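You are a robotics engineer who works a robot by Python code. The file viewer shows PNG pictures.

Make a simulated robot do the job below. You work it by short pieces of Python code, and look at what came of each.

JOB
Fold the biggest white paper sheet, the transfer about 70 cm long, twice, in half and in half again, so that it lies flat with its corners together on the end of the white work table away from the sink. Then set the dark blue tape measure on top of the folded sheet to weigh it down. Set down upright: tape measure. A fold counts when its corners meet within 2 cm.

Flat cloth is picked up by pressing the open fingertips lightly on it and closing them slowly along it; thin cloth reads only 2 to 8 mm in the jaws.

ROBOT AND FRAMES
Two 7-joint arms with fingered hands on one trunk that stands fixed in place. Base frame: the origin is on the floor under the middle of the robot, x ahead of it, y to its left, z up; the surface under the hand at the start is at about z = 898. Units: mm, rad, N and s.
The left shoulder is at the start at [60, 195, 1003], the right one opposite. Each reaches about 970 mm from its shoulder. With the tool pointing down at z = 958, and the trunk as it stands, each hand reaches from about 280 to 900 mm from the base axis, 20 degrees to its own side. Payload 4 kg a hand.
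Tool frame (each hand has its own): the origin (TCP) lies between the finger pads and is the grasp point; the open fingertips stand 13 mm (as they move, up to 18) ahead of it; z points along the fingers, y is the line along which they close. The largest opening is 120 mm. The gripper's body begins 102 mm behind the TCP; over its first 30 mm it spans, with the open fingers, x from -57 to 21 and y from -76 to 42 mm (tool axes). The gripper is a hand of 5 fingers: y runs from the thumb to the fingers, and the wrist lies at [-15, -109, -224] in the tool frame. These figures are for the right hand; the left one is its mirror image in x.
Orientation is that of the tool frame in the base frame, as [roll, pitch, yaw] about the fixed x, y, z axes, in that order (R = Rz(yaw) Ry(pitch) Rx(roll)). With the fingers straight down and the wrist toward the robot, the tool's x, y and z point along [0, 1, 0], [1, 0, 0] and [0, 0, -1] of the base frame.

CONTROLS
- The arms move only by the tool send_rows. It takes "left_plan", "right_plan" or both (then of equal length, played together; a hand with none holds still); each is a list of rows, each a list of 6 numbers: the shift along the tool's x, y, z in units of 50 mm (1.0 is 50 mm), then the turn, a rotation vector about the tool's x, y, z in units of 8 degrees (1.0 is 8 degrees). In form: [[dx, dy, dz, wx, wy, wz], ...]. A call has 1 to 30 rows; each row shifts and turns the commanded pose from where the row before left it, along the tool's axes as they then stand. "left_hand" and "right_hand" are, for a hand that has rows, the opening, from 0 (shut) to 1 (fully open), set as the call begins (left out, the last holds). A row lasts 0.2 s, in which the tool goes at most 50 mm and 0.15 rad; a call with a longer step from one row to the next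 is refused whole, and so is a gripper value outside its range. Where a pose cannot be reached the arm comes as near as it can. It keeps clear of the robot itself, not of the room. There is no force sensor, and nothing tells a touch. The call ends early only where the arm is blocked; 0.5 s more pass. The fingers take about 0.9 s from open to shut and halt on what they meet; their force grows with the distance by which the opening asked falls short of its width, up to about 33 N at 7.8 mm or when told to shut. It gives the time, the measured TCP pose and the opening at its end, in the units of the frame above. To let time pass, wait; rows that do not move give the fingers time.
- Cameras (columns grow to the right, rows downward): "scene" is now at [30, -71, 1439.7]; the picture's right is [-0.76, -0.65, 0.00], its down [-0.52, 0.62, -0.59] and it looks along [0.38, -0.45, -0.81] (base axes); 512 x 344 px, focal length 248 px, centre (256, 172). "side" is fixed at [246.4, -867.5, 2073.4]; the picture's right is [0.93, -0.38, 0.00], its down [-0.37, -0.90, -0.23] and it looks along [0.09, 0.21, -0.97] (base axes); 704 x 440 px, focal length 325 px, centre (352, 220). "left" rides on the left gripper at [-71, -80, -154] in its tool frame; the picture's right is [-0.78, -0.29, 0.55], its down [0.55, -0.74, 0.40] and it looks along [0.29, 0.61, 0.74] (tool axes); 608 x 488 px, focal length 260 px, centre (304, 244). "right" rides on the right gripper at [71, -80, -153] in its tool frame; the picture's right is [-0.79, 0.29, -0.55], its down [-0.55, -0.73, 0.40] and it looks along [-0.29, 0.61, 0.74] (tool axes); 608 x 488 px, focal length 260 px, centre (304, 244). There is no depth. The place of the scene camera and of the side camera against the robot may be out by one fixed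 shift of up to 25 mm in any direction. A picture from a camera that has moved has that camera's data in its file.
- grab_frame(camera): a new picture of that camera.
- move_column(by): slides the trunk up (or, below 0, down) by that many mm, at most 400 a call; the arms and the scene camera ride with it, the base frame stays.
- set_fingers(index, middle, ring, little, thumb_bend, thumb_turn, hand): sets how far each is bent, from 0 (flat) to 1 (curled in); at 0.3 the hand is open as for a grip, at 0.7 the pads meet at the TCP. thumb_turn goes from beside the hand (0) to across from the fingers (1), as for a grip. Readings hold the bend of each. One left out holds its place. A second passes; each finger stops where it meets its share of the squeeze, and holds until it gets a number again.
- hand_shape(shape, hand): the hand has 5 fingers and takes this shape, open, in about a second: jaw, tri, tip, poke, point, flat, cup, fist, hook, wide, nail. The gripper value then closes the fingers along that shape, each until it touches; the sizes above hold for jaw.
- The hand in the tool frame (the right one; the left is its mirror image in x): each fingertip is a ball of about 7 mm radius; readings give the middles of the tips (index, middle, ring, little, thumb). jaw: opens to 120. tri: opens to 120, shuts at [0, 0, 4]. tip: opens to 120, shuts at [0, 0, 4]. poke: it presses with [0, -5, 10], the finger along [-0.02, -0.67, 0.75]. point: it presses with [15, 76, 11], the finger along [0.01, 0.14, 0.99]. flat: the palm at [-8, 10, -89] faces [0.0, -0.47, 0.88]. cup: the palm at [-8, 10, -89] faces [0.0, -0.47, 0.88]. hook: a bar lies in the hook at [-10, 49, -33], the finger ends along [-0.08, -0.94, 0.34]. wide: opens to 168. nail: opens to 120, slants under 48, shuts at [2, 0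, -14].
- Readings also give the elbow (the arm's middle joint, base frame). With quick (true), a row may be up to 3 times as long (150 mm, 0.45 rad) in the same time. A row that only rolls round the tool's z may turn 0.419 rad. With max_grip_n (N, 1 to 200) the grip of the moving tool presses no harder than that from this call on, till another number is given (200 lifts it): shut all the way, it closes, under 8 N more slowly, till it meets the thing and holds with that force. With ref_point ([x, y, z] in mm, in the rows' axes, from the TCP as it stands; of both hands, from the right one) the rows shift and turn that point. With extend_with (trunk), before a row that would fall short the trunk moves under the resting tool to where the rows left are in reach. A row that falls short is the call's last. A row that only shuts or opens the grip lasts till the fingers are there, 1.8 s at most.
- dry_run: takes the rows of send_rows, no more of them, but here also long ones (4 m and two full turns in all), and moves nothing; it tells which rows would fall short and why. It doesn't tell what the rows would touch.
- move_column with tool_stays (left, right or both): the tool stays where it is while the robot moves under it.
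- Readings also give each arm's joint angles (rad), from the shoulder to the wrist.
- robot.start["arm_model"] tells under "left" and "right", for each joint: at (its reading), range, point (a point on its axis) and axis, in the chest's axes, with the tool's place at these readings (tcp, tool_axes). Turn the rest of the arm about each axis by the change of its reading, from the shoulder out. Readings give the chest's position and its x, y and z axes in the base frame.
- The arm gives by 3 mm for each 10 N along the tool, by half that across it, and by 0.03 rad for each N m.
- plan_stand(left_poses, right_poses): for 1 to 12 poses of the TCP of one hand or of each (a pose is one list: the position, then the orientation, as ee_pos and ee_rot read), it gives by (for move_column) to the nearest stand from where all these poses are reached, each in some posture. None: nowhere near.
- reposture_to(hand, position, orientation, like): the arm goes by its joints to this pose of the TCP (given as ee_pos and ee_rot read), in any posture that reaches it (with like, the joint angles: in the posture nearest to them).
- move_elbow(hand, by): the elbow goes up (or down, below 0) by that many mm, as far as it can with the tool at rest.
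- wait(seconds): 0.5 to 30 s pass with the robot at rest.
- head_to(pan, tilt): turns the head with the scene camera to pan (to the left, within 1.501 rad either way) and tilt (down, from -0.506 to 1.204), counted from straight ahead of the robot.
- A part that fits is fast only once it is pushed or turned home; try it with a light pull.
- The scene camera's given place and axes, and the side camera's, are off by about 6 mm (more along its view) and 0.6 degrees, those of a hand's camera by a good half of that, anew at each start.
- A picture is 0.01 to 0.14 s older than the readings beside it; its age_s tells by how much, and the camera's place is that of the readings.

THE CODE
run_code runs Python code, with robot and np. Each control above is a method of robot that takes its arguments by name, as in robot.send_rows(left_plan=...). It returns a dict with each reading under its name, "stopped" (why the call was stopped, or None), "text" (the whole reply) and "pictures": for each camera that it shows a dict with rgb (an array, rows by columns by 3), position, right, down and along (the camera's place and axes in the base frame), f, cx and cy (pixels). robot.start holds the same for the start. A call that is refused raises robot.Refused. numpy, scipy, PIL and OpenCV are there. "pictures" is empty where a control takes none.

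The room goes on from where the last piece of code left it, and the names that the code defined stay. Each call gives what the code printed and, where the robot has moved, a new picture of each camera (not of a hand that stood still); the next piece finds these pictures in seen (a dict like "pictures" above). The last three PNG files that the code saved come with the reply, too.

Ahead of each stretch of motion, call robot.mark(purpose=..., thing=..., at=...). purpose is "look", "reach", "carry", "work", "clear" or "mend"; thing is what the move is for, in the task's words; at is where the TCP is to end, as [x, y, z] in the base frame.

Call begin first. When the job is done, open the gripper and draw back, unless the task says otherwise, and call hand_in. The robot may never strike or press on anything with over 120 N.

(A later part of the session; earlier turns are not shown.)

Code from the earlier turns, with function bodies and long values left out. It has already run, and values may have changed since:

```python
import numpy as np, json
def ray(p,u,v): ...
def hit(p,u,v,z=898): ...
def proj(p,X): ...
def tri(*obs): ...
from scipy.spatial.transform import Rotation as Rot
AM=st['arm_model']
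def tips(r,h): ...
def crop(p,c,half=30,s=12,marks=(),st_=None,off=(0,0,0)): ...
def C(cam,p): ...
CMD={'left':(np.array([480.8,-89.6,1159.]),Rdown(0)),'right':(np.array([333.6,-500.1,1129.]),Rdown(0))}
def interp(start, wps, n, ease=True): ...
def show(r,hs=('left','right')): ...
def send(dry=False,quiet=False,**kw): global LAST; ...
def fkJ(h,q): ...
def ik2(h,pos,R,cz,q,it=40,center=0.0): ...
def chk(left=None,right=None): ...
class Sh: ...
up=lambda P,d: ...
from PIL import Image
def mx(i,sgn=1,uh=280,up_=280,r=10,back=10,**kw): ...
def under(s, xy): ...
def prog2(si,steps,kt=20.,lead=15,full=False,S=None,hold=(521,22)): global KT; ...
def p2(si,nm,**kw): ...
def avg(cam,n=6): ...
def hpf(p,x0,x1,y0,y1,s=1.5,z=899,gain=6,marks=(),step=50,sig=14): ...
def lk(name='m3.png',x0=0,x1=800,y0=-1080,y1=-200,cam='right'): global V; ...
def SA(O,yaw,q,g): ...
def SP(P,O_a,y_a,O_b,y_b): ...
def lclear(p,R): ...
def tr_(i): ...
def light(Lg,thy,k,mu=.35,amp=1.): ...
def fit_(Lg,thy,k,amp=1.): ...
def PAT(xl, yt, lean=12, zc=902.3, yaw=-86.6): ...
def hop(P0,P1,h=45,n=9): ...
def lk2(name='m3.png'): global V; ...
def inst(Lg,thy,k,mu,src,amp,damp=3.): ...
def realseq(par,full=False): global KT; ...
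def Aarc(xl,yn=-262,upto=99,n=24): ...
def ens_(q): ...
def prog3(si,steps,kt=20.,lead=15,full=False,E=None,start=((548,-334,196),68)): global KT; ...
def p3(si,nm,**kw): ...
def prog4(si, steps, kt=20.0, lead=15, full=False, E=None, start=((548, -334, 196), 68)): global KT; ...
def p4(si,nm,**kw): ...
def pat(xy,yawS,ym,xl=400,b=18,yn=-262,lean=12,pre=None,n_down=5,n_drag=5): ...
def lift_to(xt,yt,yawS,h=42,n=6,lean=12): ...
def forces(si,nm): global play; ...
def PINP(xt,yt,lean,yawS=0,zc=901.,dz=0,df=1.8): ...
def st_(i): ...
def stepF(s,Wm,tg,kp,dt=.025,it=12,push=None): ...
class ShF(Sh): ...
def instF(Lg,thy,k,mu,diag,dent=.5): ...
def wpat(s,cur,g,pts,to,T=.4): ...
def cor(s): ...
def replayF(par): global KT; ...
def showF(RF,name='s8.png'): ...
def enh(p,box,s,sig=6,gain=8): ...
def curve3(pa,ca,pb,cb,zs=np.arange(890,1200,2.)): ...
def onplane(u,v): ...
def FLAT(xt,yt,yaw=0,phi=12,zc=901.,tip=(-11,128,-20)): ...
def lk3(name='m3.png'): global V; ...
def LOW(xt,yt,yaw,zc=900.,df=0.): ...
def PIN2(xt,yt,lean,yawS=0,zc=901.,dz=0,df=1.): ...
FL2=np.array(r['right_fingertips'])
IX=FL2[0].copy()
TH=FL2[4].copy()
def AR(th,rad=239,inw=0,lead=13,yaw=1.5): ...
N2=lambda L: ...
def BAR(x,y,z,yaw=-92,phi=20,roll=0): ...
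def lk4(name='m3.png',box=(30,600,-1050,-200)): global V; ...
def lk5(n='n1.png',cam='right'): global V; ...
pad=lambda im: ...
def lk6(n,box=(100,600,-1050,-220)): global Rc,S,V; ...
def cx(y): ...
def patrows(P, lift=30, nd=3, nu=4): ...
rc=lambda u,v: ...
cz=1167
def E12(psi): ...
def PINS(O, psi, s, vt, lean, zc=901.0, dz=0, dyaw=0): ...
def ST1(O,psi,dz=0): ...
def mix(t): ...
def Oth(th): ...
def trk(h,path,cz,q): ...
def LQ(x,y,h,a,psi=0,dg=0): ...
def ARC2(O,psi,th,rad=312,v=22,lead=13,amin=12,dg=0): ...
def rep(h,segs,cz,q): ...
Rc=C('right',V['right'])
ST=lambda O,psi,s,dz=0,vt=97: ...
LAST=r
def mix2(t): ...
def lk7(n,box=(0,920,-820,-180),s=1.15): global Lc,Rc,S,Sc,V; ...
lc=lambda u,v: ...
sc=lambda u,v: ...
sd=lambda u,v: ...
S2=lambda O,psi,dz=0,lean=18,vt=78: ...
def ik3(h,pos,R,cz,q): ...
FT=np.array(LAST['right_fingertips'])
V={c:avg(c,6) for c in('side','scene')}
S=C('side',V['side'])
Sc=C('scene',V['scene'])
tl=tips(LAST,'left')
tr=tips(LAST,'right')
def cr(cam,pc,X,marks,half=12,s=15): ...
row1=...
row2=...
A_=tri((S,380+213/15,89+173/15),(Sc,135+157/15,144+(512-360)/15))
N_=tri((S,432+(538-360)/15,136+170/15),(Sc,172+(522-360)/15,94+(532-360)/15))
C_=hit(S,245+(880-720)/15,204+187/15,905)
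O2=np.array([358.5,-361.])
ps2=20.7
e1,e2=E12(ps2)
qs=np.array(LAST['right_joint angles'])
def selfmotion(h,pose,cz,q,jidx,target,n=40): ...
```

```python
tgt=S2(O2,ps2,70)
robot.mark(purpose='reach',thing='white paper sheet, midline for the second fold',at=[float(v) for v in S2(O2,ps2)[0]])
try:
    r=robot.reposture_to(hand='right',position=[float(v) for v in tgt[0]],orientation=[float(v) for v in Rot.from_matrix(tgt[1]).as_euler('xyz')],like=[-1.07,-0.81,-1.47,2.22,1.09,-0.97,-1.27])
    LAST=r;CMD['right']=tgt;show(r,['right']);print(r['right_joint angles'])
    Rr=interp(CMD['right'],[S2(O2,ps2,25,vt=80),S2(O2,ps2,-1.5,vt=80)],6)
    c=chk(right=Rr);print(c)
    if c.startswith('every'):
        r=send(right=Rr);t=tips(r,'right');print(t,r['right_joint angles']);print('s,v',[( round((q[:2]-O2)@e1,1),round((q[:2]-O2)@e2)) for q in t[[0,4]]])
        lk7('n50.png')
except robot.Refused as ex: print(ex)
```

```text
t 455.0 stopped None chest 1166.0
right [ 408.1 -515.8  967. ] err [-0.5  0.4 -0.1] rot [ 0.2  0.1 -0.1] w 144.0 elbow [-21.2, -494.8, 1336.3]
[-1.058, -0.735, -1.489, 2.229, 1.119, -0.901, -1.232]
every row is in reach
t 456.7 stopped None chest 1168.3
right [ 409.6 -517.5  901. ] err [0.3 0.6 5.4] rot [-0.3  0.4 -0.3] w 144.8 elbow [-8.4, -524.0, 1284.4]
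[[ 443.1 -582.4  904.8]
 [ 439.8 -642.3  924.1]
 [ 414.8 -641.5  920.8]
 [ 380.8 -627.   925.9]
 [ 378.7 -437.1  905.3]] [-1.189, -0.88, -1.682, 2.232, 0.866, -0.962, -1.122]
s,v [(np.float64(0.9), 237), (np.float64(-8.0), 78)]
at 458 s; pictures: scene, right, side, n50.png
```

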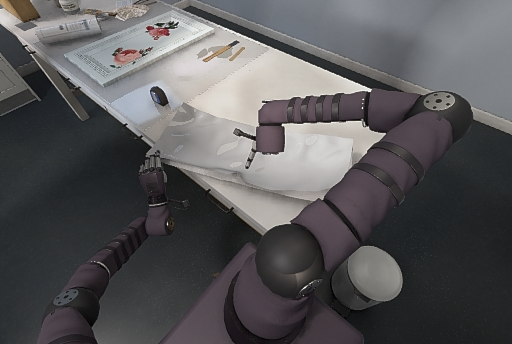

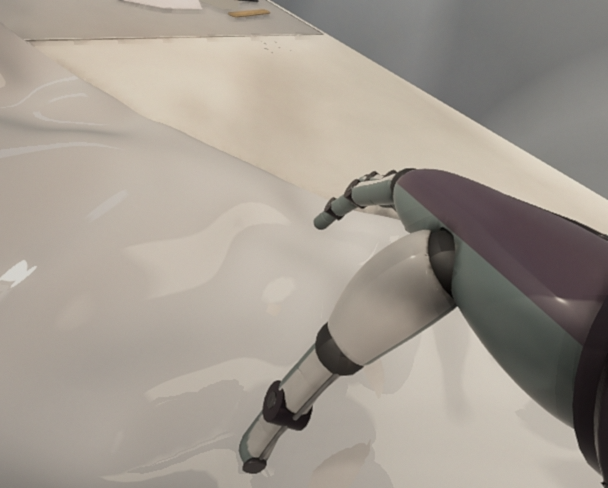

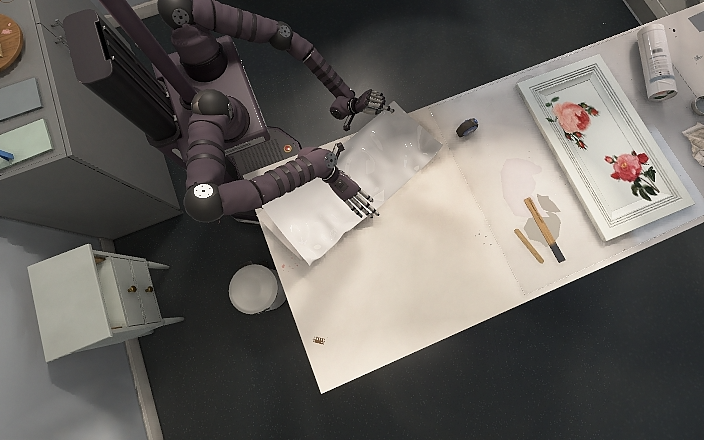

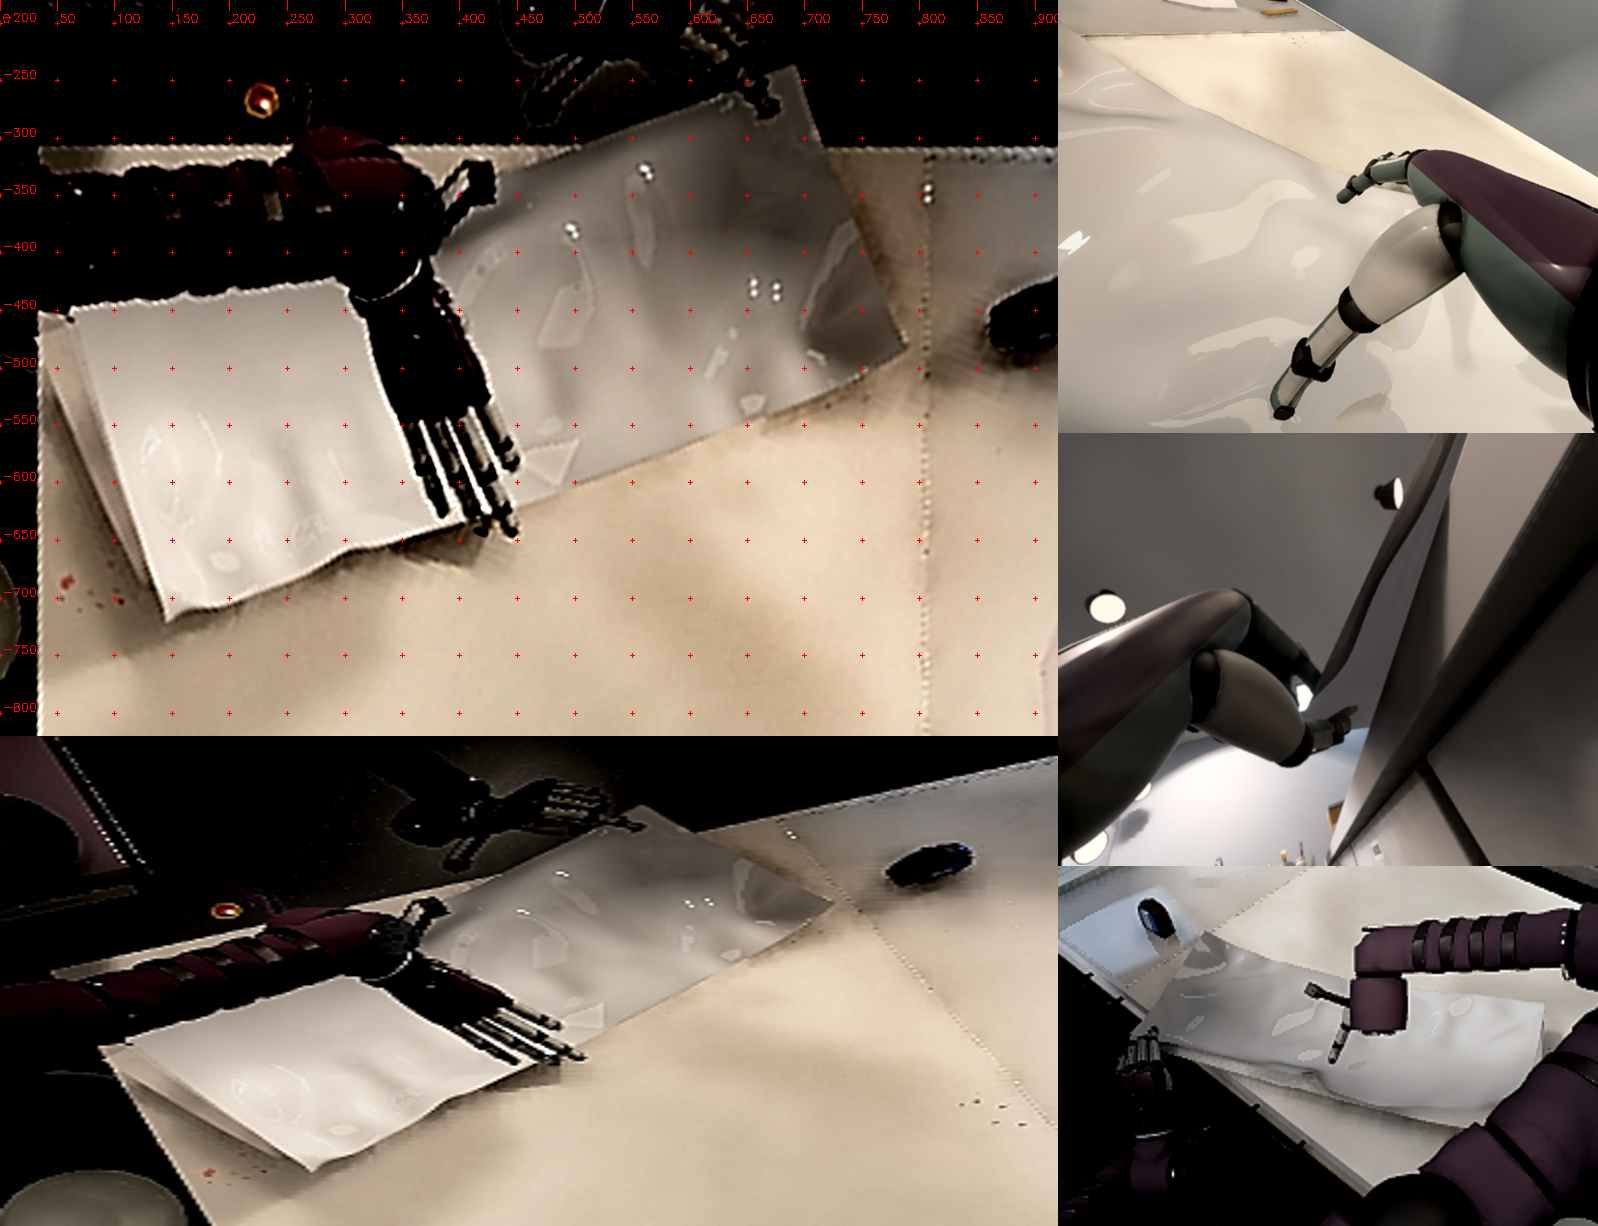

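```python
def PL(O,psi,s,vt,lean,dz=0):
    p,R=PINS(O,psi,s,vt,lean,901.,dz);d=R@(IX-TH);err=np.degrees(np.arctan2(d[1],d[0]))-(psi-90)
    return PINS(O,psi,s,vt,lean,901.,dz,dyaw=-err)
Rr=[up(CMD['right'],10),PL(O2,ps2,-8.5,84,18,14),PL(O2,ps2,-8.5,84,18,6),PL(O2,ps2,-8.5,84,18,-1.5),PL(O2,ps2,-8.5,84,18,-1.5)]
robot.mark(purpose='mend',thing='white paper sheet, pins on the midline',at=[float(v) for v in Rr[-1][0]])
r=send(right=Rr);t=tips(r,'right');print(t,r['right_joint angles']);print('s,v',[( round((q[:2]-O2)@e1,1),round((q[:2]-O2)@e2)) for q in t[[0,4]]])
V={c:avg(c,5) for c in('side','scene')};S=C('side',V['side']);Sc=C('scene',V['scene'])
row1=[cr('side',S,X,[X]) for X in([687,-242.5,915],[778,-492,935],[30,-482,930],[146,-720,930])]
row2=[cr('scene',Sc,X,[X]) for X in([687,-242.5,915],[778,-492,935],[30,-482,930],[146,-720,930])]
Image.fromarray(np.vstack([np.hstack(row1),np.hstack(row2)])).save('n51.png')
```

```text
t 458.8 stopped None chest 1168.2
right [ 406.8 -523.6  901.7] err [ 0.4 -0.3  6.1] rot [-0.3  0.2 -0.1] w 144.5 elbow [-7.0, -524.1, 1288.4]
[[ 436.9 -590.2  905.5]
 [ 430.5 -649.7  924.8]
 [ 405.6 -647.7  921.6]
 [ 372.4 -631.5  926.8]
 [ 380.1 -441.7  906. ]] [-1.197, -0.874, -1.686, 2.232, 0.869, -1.0, -1.082]
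s,v [(np.float64(-7.7), 242), (np.float64(-8.3), 83)]
at 460 s; pictures: scene, right, side, n51.png
```

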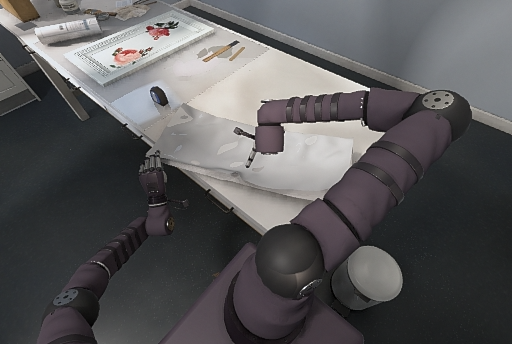

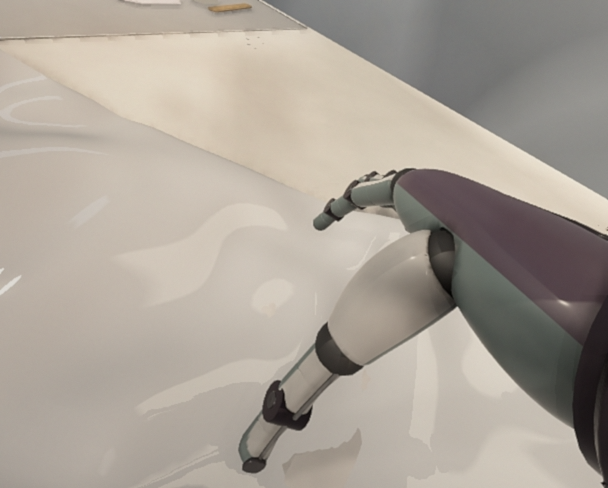

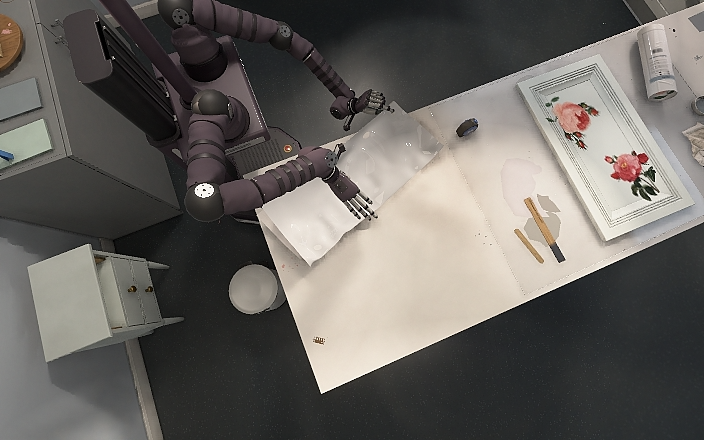

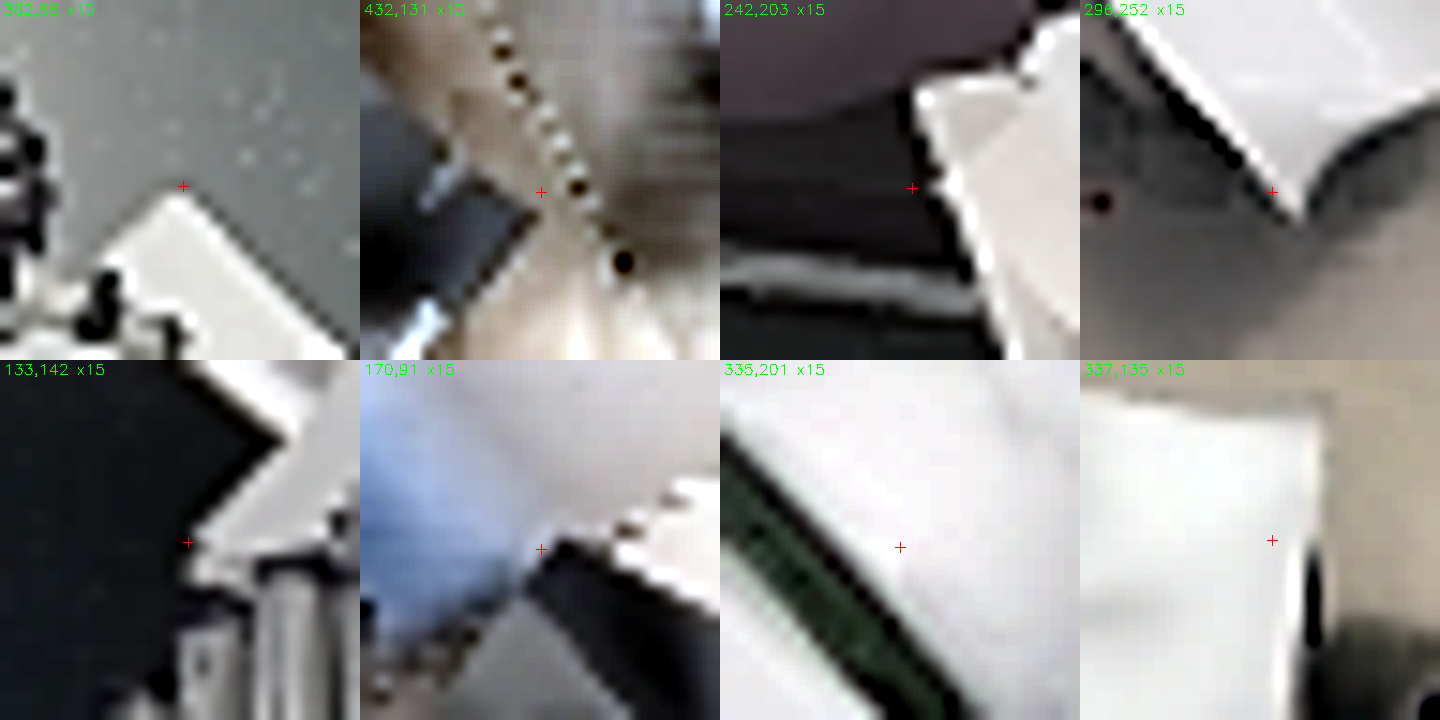

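```python
Of=np.array([552,-380.])
def Oth(th):
    t=np.clip((th-8)/104,0,1);return O2+(Of-O2)*(0.6*t+0.4*(3*t*t-2*t**3))
def LA(th,rad=308,lead=8,O=None,dv=0):
    O=Oth(th) if O is None else O
    rr=np.interp(th,[0,15],[312,rad]);p=O+e1*rr*np.cos(np.radians(th))+e2*(32.3+dv)
    g=min(max(5+th*0.8,th+lead*min(1,th/30)),170);ph=np.interp(th,[0,30],[19,ps2])
    return LQ(p[0],p[1],rr*np.sin(np.radians(th))+np.interp(th,[0,20],[8,2]),180-g,ph)
def RP(th): return PL(Oth(th),ps2,-8.5,84,np.interp(th,[45,105],[18,32]),-1.5)
print(LA(0)[0]-CMD['left'][0],RP(0)[0]-CMD['right'][0])
def sv(X,O): X=np.array(X);return np.array([(X[:2]-O)@e1,(X[:2]-O)@e2,X[2]-899])
def dflap(X,O,th):
    s,v,h=sv(X,O);a=np.radians(th);r_=np.clip(s*np.cos(a)+h*np.sin(a),0,350);return np.linalg.norm([s-r_*np.cos(a),h-r_*np.sin(a),v-np.clip(v,0,280)])
def body(h,p,R,pts):
    sx=1 if h=='right' else -1
    B=[(pts[3]+(pts[4]-pts[3])*0,55)]+[(pts[4]+(pts[5]-pts[4])*t,46) for t in np.linspace(0,1,6)]
    B+=[(p+R@np.array([q[0]*sx,q[1],q[2]]),r_) for q,r_ in(((-15,-109,-224),48),((-15,-60,-150),38),((-15,-20,-105),36),((-15,25,-75),30),((0,-50,-55),14))]
    return B
def trk0(h,path,q):
    rg=np.array(AM[h]['range']);out=[]
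    for p,R in path:
        e,q,pts=ik2(h,p,R,cz,q,16,0);out.append((e,q.copy(),pts,np.minimum(q-rg[:,0],rg[:,1]-q)))
    return out
def WD(t):
    p,R=RP(112);d=np.r_[e1*np.cos(np.radians(131)),np.sin(np.radians(131))]
    return p+d*410*t+np.r_[e2*90*t,0]+[0,0,10*min(1,t*10)],R
ths=list(np.arange(4,113,4.));Lp=[LA(t) for t in ths];Rp=[RP(t) for t in ths]
for t in np.linspace(0,1,11)[1:]:
    th=112+12*t;ths.append(th);Lp.append(LA(th));Rp.append(WD(t))
for th in np.linspace(124,168,9)[1:]:
    ths.append(th);Lp.append(LA(th));Rp.append(WD(1))
oL=trk0('left',Lp,np.array(LAST['left_joint angles']));oR=trk0('right',Rp,np.array(LAST['right_joint angles']))
for i in range(3,len(ths),2):
    O=Oth(ths[i]);bR=body('right',*Rp[i],oR[i][2]);bL=body('left',*Lp[i],oL[i][2]);tp=[(Rp[i][0]+Rp[i][1]@q,7) for q in FL2]
    print(round(ths[i]),'eL %.0f mL %.2f j%d eR %.0f mR %.2f j%d'%(oL[i][0],oL[i][3].min(),oL[i][3].argmin()+1,oR[i][0],oR[i][3].min(),oR[i][3].argmin()+1),'flap-R',round(min(dflap(X,O,ths[i])-r_ for X,r_ in bR)),'tips',round(min(dflap(X,O,ths[i])-r_ for X,r_ in tp)),'L-R',round(min(np.linalg.norm(X-Y)-a_-b_ for X,a_ in bR+tp for Y,b_ in bL+[(Lp[i][0],25)])),'lclear',lclear(*Lp[i]),'elbR',np.round(oR[i][2][3]),'lowR',round(min(X[2] for X,_ in tp[1:4])))
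```

```text
[-0.8 -2.3  0. ] [0. 0. 0.]
16 eL 0 mL 0.15 j2 eR 0 mR 0.37 j4 flap-R 40 tips 2 L-R 270 lclear 40 elbR [   6. -528. 1277.] lowR 914
24 eL 0 mL 0.22 j2 eR 0 mR 0.41 j4 flap-R 40 tips 2 L-R 270 lclear 40 elbR [  16. -531. 1272.] lowR 914
32 eL 0 mL 0.29 j2 eR 0 mR 0.44 j4 flap-R 40 tips 2 L-R 247 lclear 40 elbR [  29. -534. 1267.] lowR 914
40 eL 0 mL 0.36 j2 eR 0 mR 0.49 j4 flap-R 39 tips 2 L-R 221 lclear 46 elbR [  42. -536. 1262.] lowR 914
48 eL 0 mL 0.42 j2 eR 0 mR 0.52 j2 flap-R 37 tips 2 L-R 197 lclear 59 elbR [  53. -538. 1255.] lowR 913
56 eL 0 mL 0.48 j2 eR 0 mR 0.49 j2 flap-R 36 tips 2 L-R 176 lclear 76 elbR [  61. -541. 1246.] lowR 912
64 eL 0 mL 0.53 j2 eR 0 mR 0.47 j2 flap-R 33 tips 2 L-R 155 lclear 93 elbR [  69. -542. 1236.] lowR 910
72 eL 0 mL 0.58 j2 eR 0 mR 0.44 j2 flap-R 30 tips 2 L-R 134 lclear 111 elbR [  78. -544. 1227.] lowR 908
80 eL 0 mL 0.63 j2 eR 0 mR 0.41 j2 flap-R 26 tips 2 L-R 112 lclear 127 elbR [  86. -545. 1218.] lowR 907
88 eL 0 mL 0.67 j2 eR 0 mR 0.39 j2 flap-R 22 tips 2 L-R 92 lclear 141 elbR [  93. -545. 1210.] lowR 905
96 eL 0 mL 0.71 j2 eR 0 mR 0.36 j2 flap-R 18 tips 1 L-R 72 lclear 152 elbR [ 100. -545. 1202.] lowR 903
104 eL 0 mL 0.75 j2 eR 0 mR 0.34 j2 flap-R 13 tips 1 L-R 55 lclear 161 elbR [ 105. -546. 1194.] lowR 902
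112 eL 0 mL 0.78 j2 eR 0 mR 0.33 j2 flap-R 6 tips 1 L-R 37 lclear 166 elbR [ 113. -545. 1191.] lowR 902
114 eL 0 mL 0.79 j2 eR 0 mR 0.49 j2 flap-R 23 tips 20 L-R 5 lclear 167 elbR [  59. -540. 1249.] lowR 973
117 eL 0 mL 0.80 j2 eR 0 mR 0.60 j2 flap-R 36 tips 36 L-R 49 lclear 168 elbR [   9. -523. 1292.] lowR 1035
119 eL 0 mL 0.81 j2 eR 0 mR 0.64 j2 flap-R 41 tips 46 L-R 100 lclear 168 elbR [ -35. -504. 1313.] lowR 1097
122 eL 0 mL 0.82 j2 eR 0 mR 0.61 j2 flap-R 55 tips 48 L-R 110 lclear 168 elbR [ -67. -492. 1313.] lowR 1159
124 eL 0 mL 0.83 j2 eR 0 mR 0.58 j2 flap-R 117 tips 80 L-R 159 lclear 167 elbR [ -83. -486. 1311.] lowR 1221
135 eL 0 mL 0.84 j2 eR 0 mR 0.58 j2 flap-R 113 tips 71 L-R 157 lclear 161 elbR [ -83. -486. 1311.] lowR 1221
146 eL 0 mL 0.83 j2 eR 0 mR 0.58 j2 flap-R 151 tips 118 L-R 178 lclear 123 elbR [ -83. -486. 1311.] lowR 1221
157 eL 0 mL 0.80 j2 eR 0 mR 0.58 j2 flap-R 205 tips 182 L-R 216 lclear 69 elbR [ -83. -486. 1311.] lowR 1221
168 eL 0 mL 0.70 j2 eR 0 mR 0.58 j2 flap-R 269 tips 248 L-R 264 lclear 12 elbR [ -83. -486. 1311.] lowR 1221
at 460 s; pictures: none, as the robot has not moved
```

```python
def RP(th): return PL(Oth(th),ps2,-8.5,84,np.interp(th,[45,105],[18,31]),-1.5)
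ths=np.r_[2,5,np.arange(9,58,4.2),60]
Lr=[LA(t) for t in ths];Rr=[RP(t) for t in ths]
c=chk(left=Lr,right=Rr);print(c,len(ths))
if c.startswith('every'):
    robot.mark(purpose='work',thing='white paper sheet, second fold',at=[float(v) for v in LA(168)[0]])
    r=send(left=Lr,right=Rr);t=tips(r,'right');print(r['right_joint angles'],r['left_fingertips'][0],r['left_fingertips'][4]);print([np.round(sv(q,Oth(60)),1) for q in t[[0,4]]])
    lk7('n52.png')
```

```text
every row is in reach 15
t 465.2 stopped None chest 1167.4
left [ 606.5 -344.3 1165.1] err [ 0.6 -0.4 -1.3] rot [0.1 0.1 0. ] w 0.0 elbow [409.5, 121.6, 1175.4]
right [ 502.8 -533.   902. ] err [-0.5 -0.2  6.6] rot [-0.8 -0.  -0.1] w 144.1 elbow [65.5, -541.1, 1246.6]
[-1.461, -0.967, -1.765, 1.991, 0.883, -1.031, -1.126] [-0.6, 0.3, 6.8] [1.4, -13.2, 5.1]
[array([-10.3, 240.7,   6.4]), array([-9. , 82.7,  6.9])]
at 467 s; pictures: scene, right, left, side, n52.png
```

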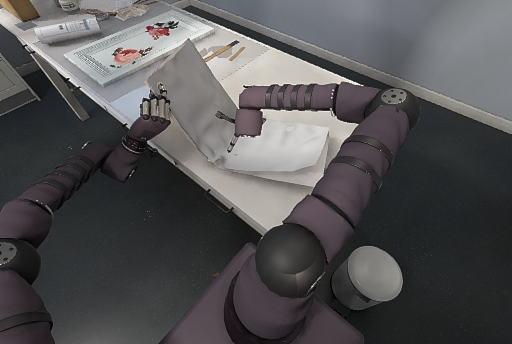

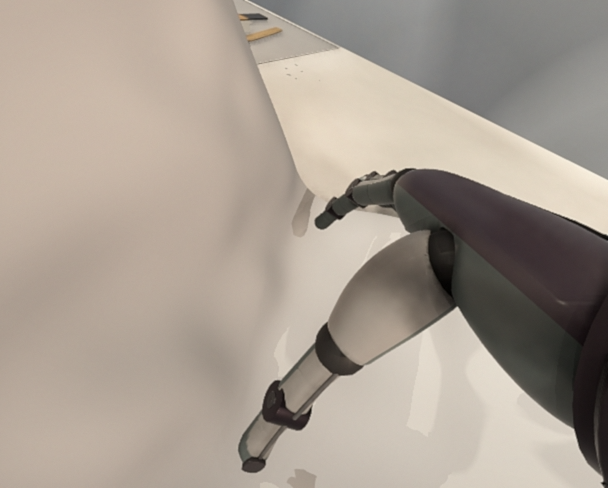

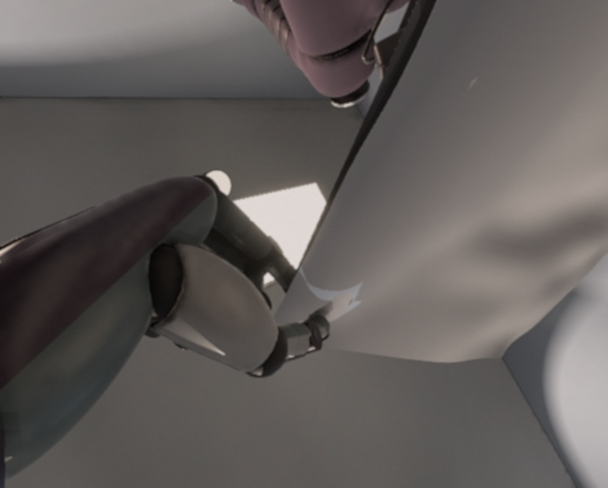

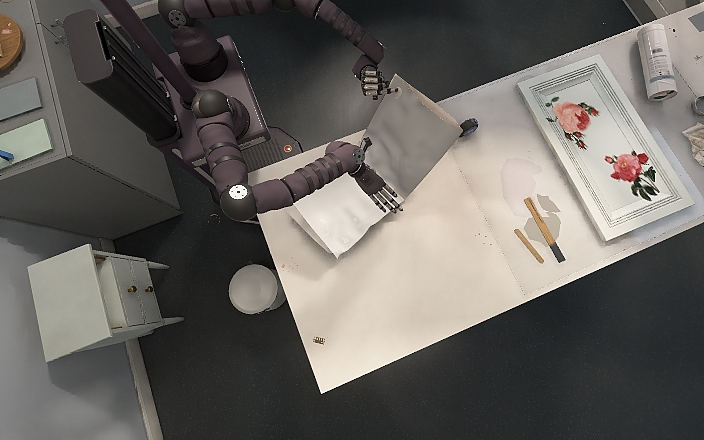

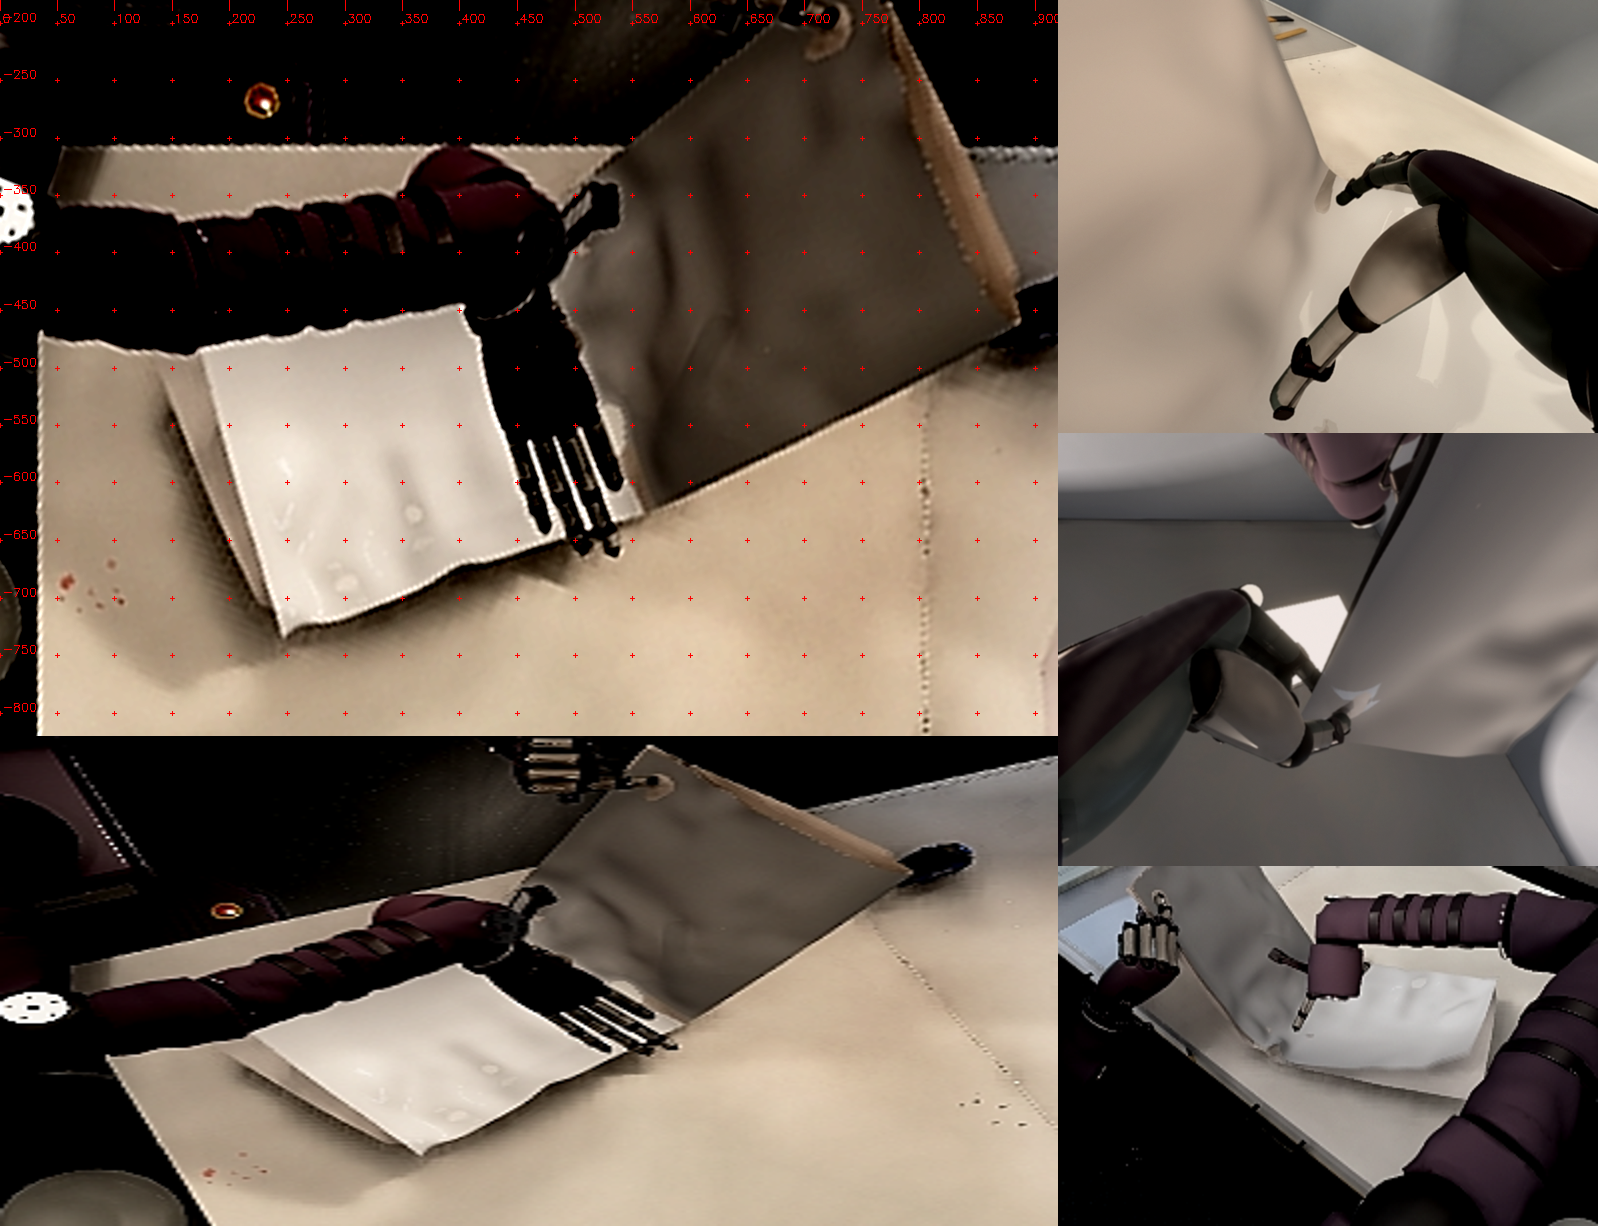

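```python
a=crop(V['right'],(290,200),half=60,s=6,st_='auto');b=crop(V['scene'],(222,150),half=30,s=12,st_='auto')
Image.fromarray(np.hstack([a,b])).save('n53.png')
row=[crop(V['side'],(463,125),half=15,s=12,st_='auto'),crop(V['scene'],(188,40),half=15,s=12,st_='auto'),crop(V['left'],(500,357),half=30,s=6,st_='auto'),crop(V['side'],(403,203),half=15,s=12,st_='auto')]
Image.fromarray(np.hstack(row)).save('n54.png')
```

```text
at 467 s; pictures: n53.png, n54.png
```

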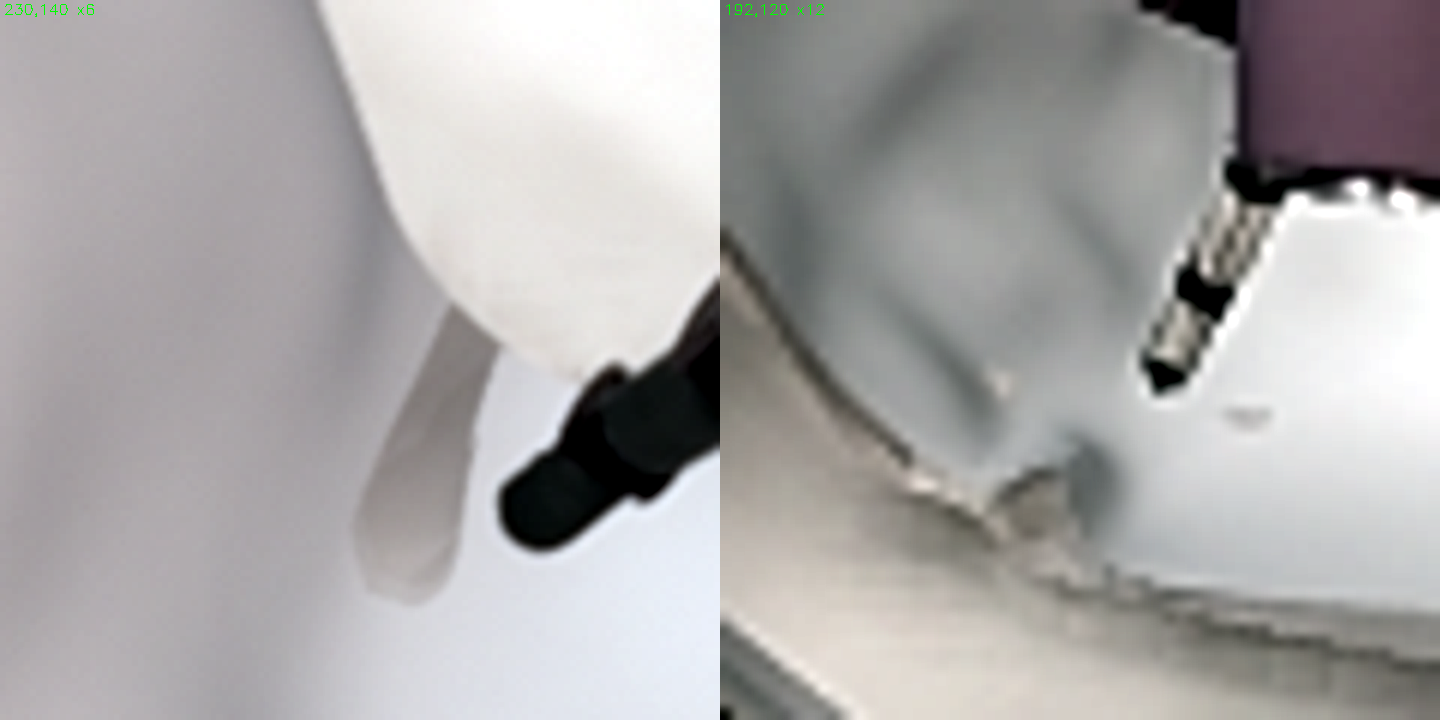

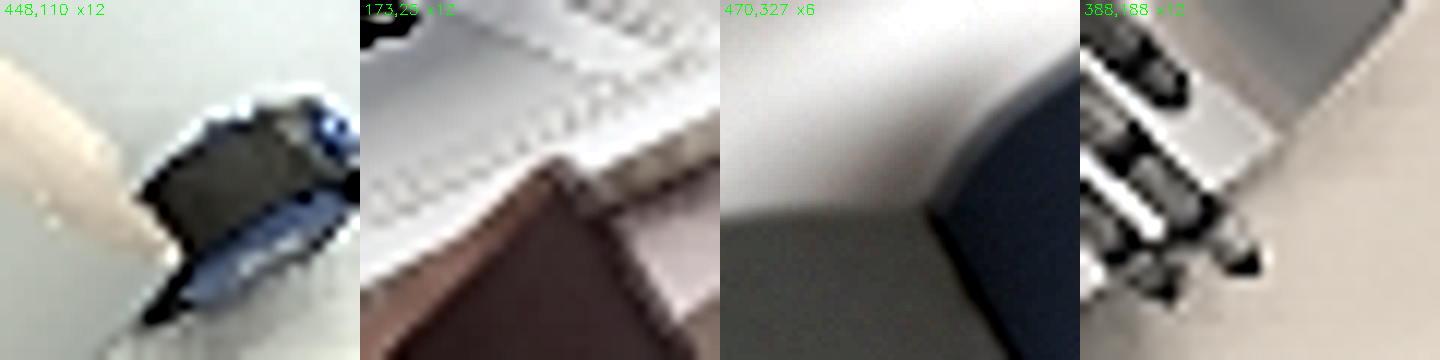

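```python
O=Oth(60)
N_=tri((S,448+178/12,110+262/12),(Sc,173+(555-360)/12,25+157/12));print('N',N_,sv(N_[0],O))
# crease-side edge in the right camera, cut with the plane v=const
def onplane(pc,u,v,O,vv):
    o,d=ray(pc,u,v);n=np.r_[e2,0];t=(vv-(o[:2]-O)@e2)/(d@n);return o+d*t
for vv in(270,278):
    print(vv,[np.round(sv(onplane(Rc,230+u/6,140+v/6,O,vv),O)[[0,2]]).tolist() for u,v in((318,0),(385,190),(420,265),(455,305),(500,345),(580,380))],np.round(sv(onplane(Rc,233,0,O,vv),O)[[0,2]]))
print('side bend',sv(hit(S,388+(1285-1080)/12,188+135/12,905),O))
print('F',sv(hit(S,*proj(S,[247,-735,899]),930),O))
print('O side',[np.round(sv(hit(Sc,192+(u-720)/12,120+v/12,z),O)) for u,v,z in((1100,590,899),(1020,560,899),(990,525,905))])
```

```text
N (array([ 728.2, -561. , 1184.5]), [array([ 0.1, -0.2]), array([0.2, 0.1])]) [188.  274.7 285.5]
270 [[43.0, 53.0], [28.0, 28.0], [20.0, 17.0], [14.0, 13.0], [5.0, 8.0], [-9.0, 7.0]] [ 87. 125.]
278 [[45.0, 48.0], [29.0, 22.0], [21.0, 11.0], [14.0, 6.0], [5.0, 2.0], [-9.0, 1.0]] [ 91. 124.]
side bend [  7.1 277.    6. ]
F [-325.   270.6   31. ]
O side [array([-20.,   3.,   0.]), array([7., 5., 0.]), array([18., 10.,  6.])]
at 467 s; pictures: none, as the robot has not moved
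```

```python
ths=np.linspace(60,95,10)[1:]
Lr=[LA(t,rad=np.interp(t,[60,80],[308,309.5]),dv=np.interp(t,[60,85],[0,-4])) for t in ths];Rr=[RP(t) for t in ths]
c=chk(left=Lr,right=Rr);print(c,len(ths))
def prof(th):
    O=Oth(th);t=tips(LAST,'right');print('pins',[np.round(sv(q,O),1) for q in t[[0,4]]],'pinch',np.round(sv(tips(LAST,'left')[[0,4]].mean(0),O),1))
if c.startswith('every'):
    robot.mark(purpose='work',thing='white paper sheet, second fold',at=[float(v) for v in LA(168)[0]])
    r=send(left=Lr,right=Rr);print(r['right_joint angles'],r['left_fingertips'][0],r['left_fingertips'][4]);prof(95)
    lk7('n55.png')
```

```text
every row is in reach 9
t 470.3 stopped None chest 1167.5
left [ 508.9 -411.  1206.5] err [ 0.1 -0.3  0.4] rot [ 0.1 -0.   0. ] w 0.0 elbow [384.6, 88.7, 1261.8]
right [ 576.  -539.7  898.8] err [-0.  -0.   3.9] rot [-0.3  0.2 -0.1] w 146.6 elbow [99.3, -546.9, 1208.6]
[-1.578, -1.086, -1.775, 1.817, 0.829, -0.96, -1.124] [-0.6, 0.3, 6.8] [1.4, -13.2, 5.1]
pins [array([ -9.4, 243.5,   5.3]), array([-8.1, 82. ,  5.5])] pinch [-23.8  29.5 312.5]
at 472 s; pictures: scene, right, left, side, n55.png
```

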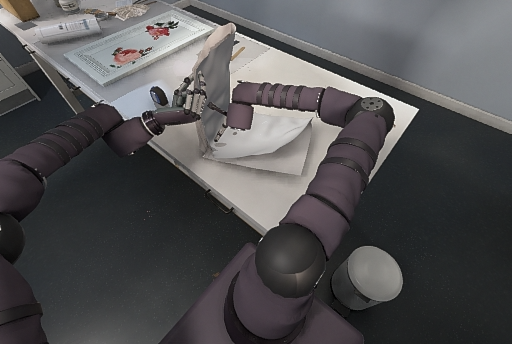

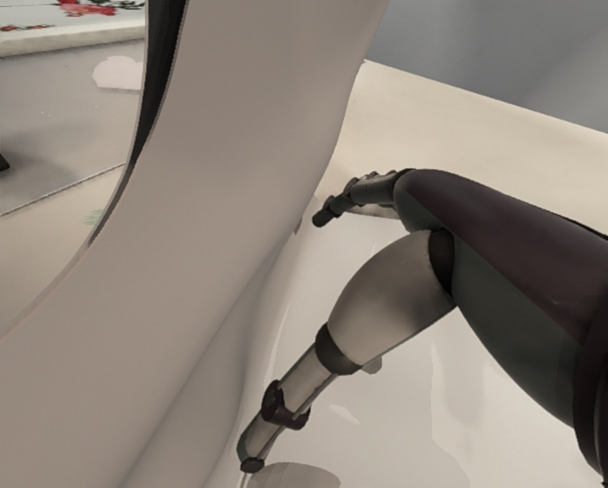

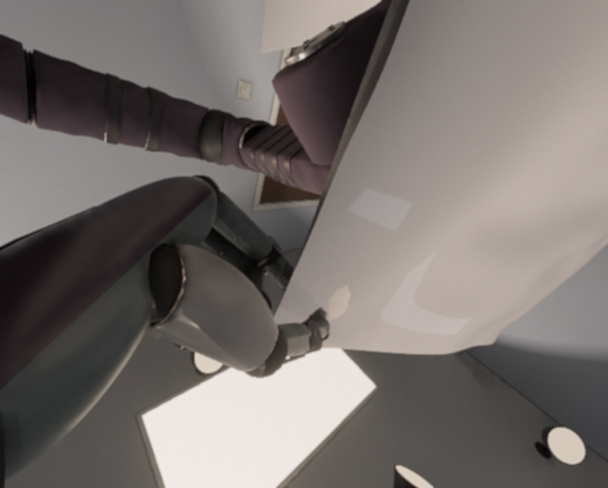

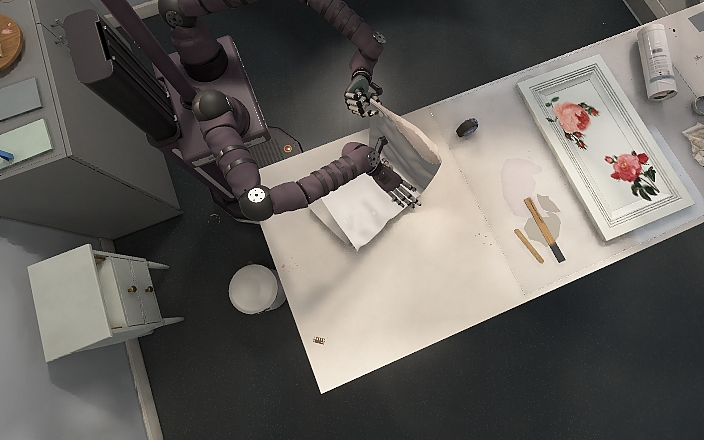

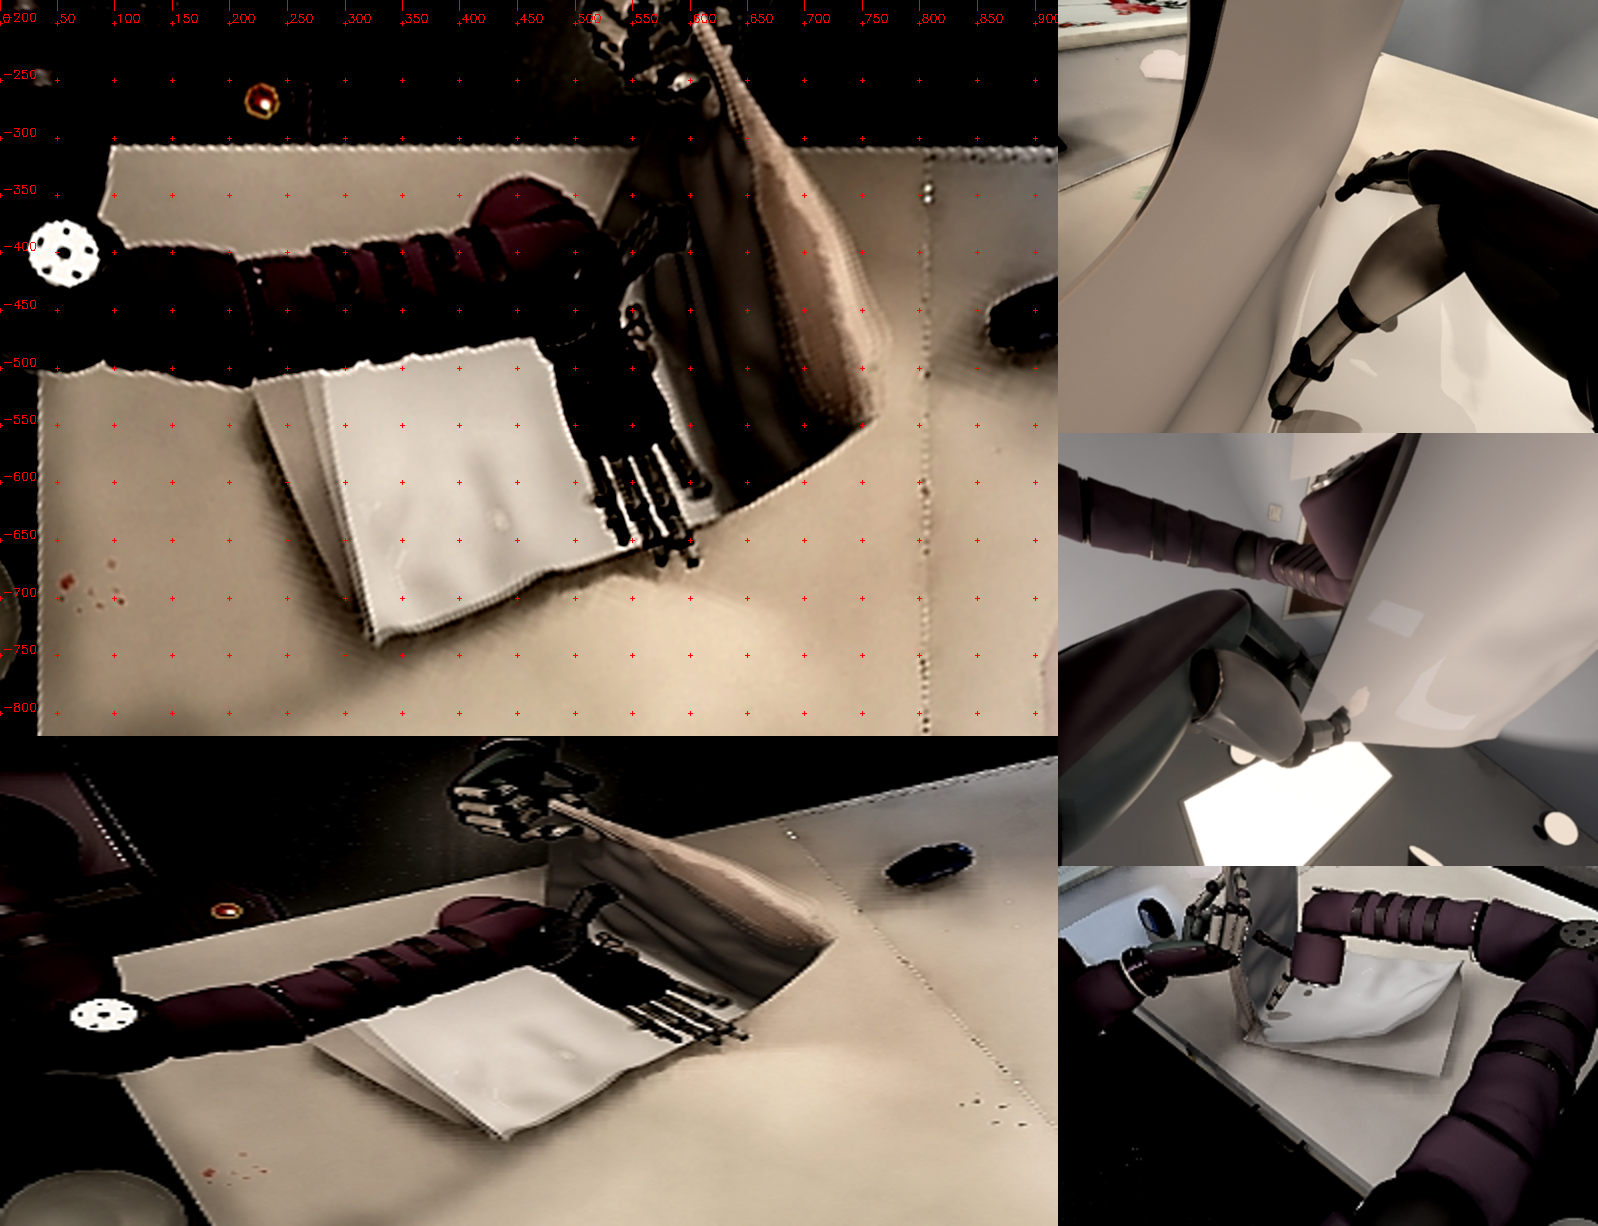

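```python
V={c:avg(c,3) for c in('side','scene','right')};S=C('side',V['side']);Sc=C('scene',V['scene']);Rc=C('right',V['right'])
a=crop(V['scene'],(255,100),half=85,s=5,st_=(60,240));b=crop(V['side'],(378,175),half=85,s=5,st_=(60,250))
Image.fromarray(np.hstack([a,b])).save('n56.png')
Image.fromarray(crop(V['right'],(330,170),half=70,s=6,st_='auto')).save('n57.png')
```

```text
at 472 s; pictures: n56.png, n57.png
```

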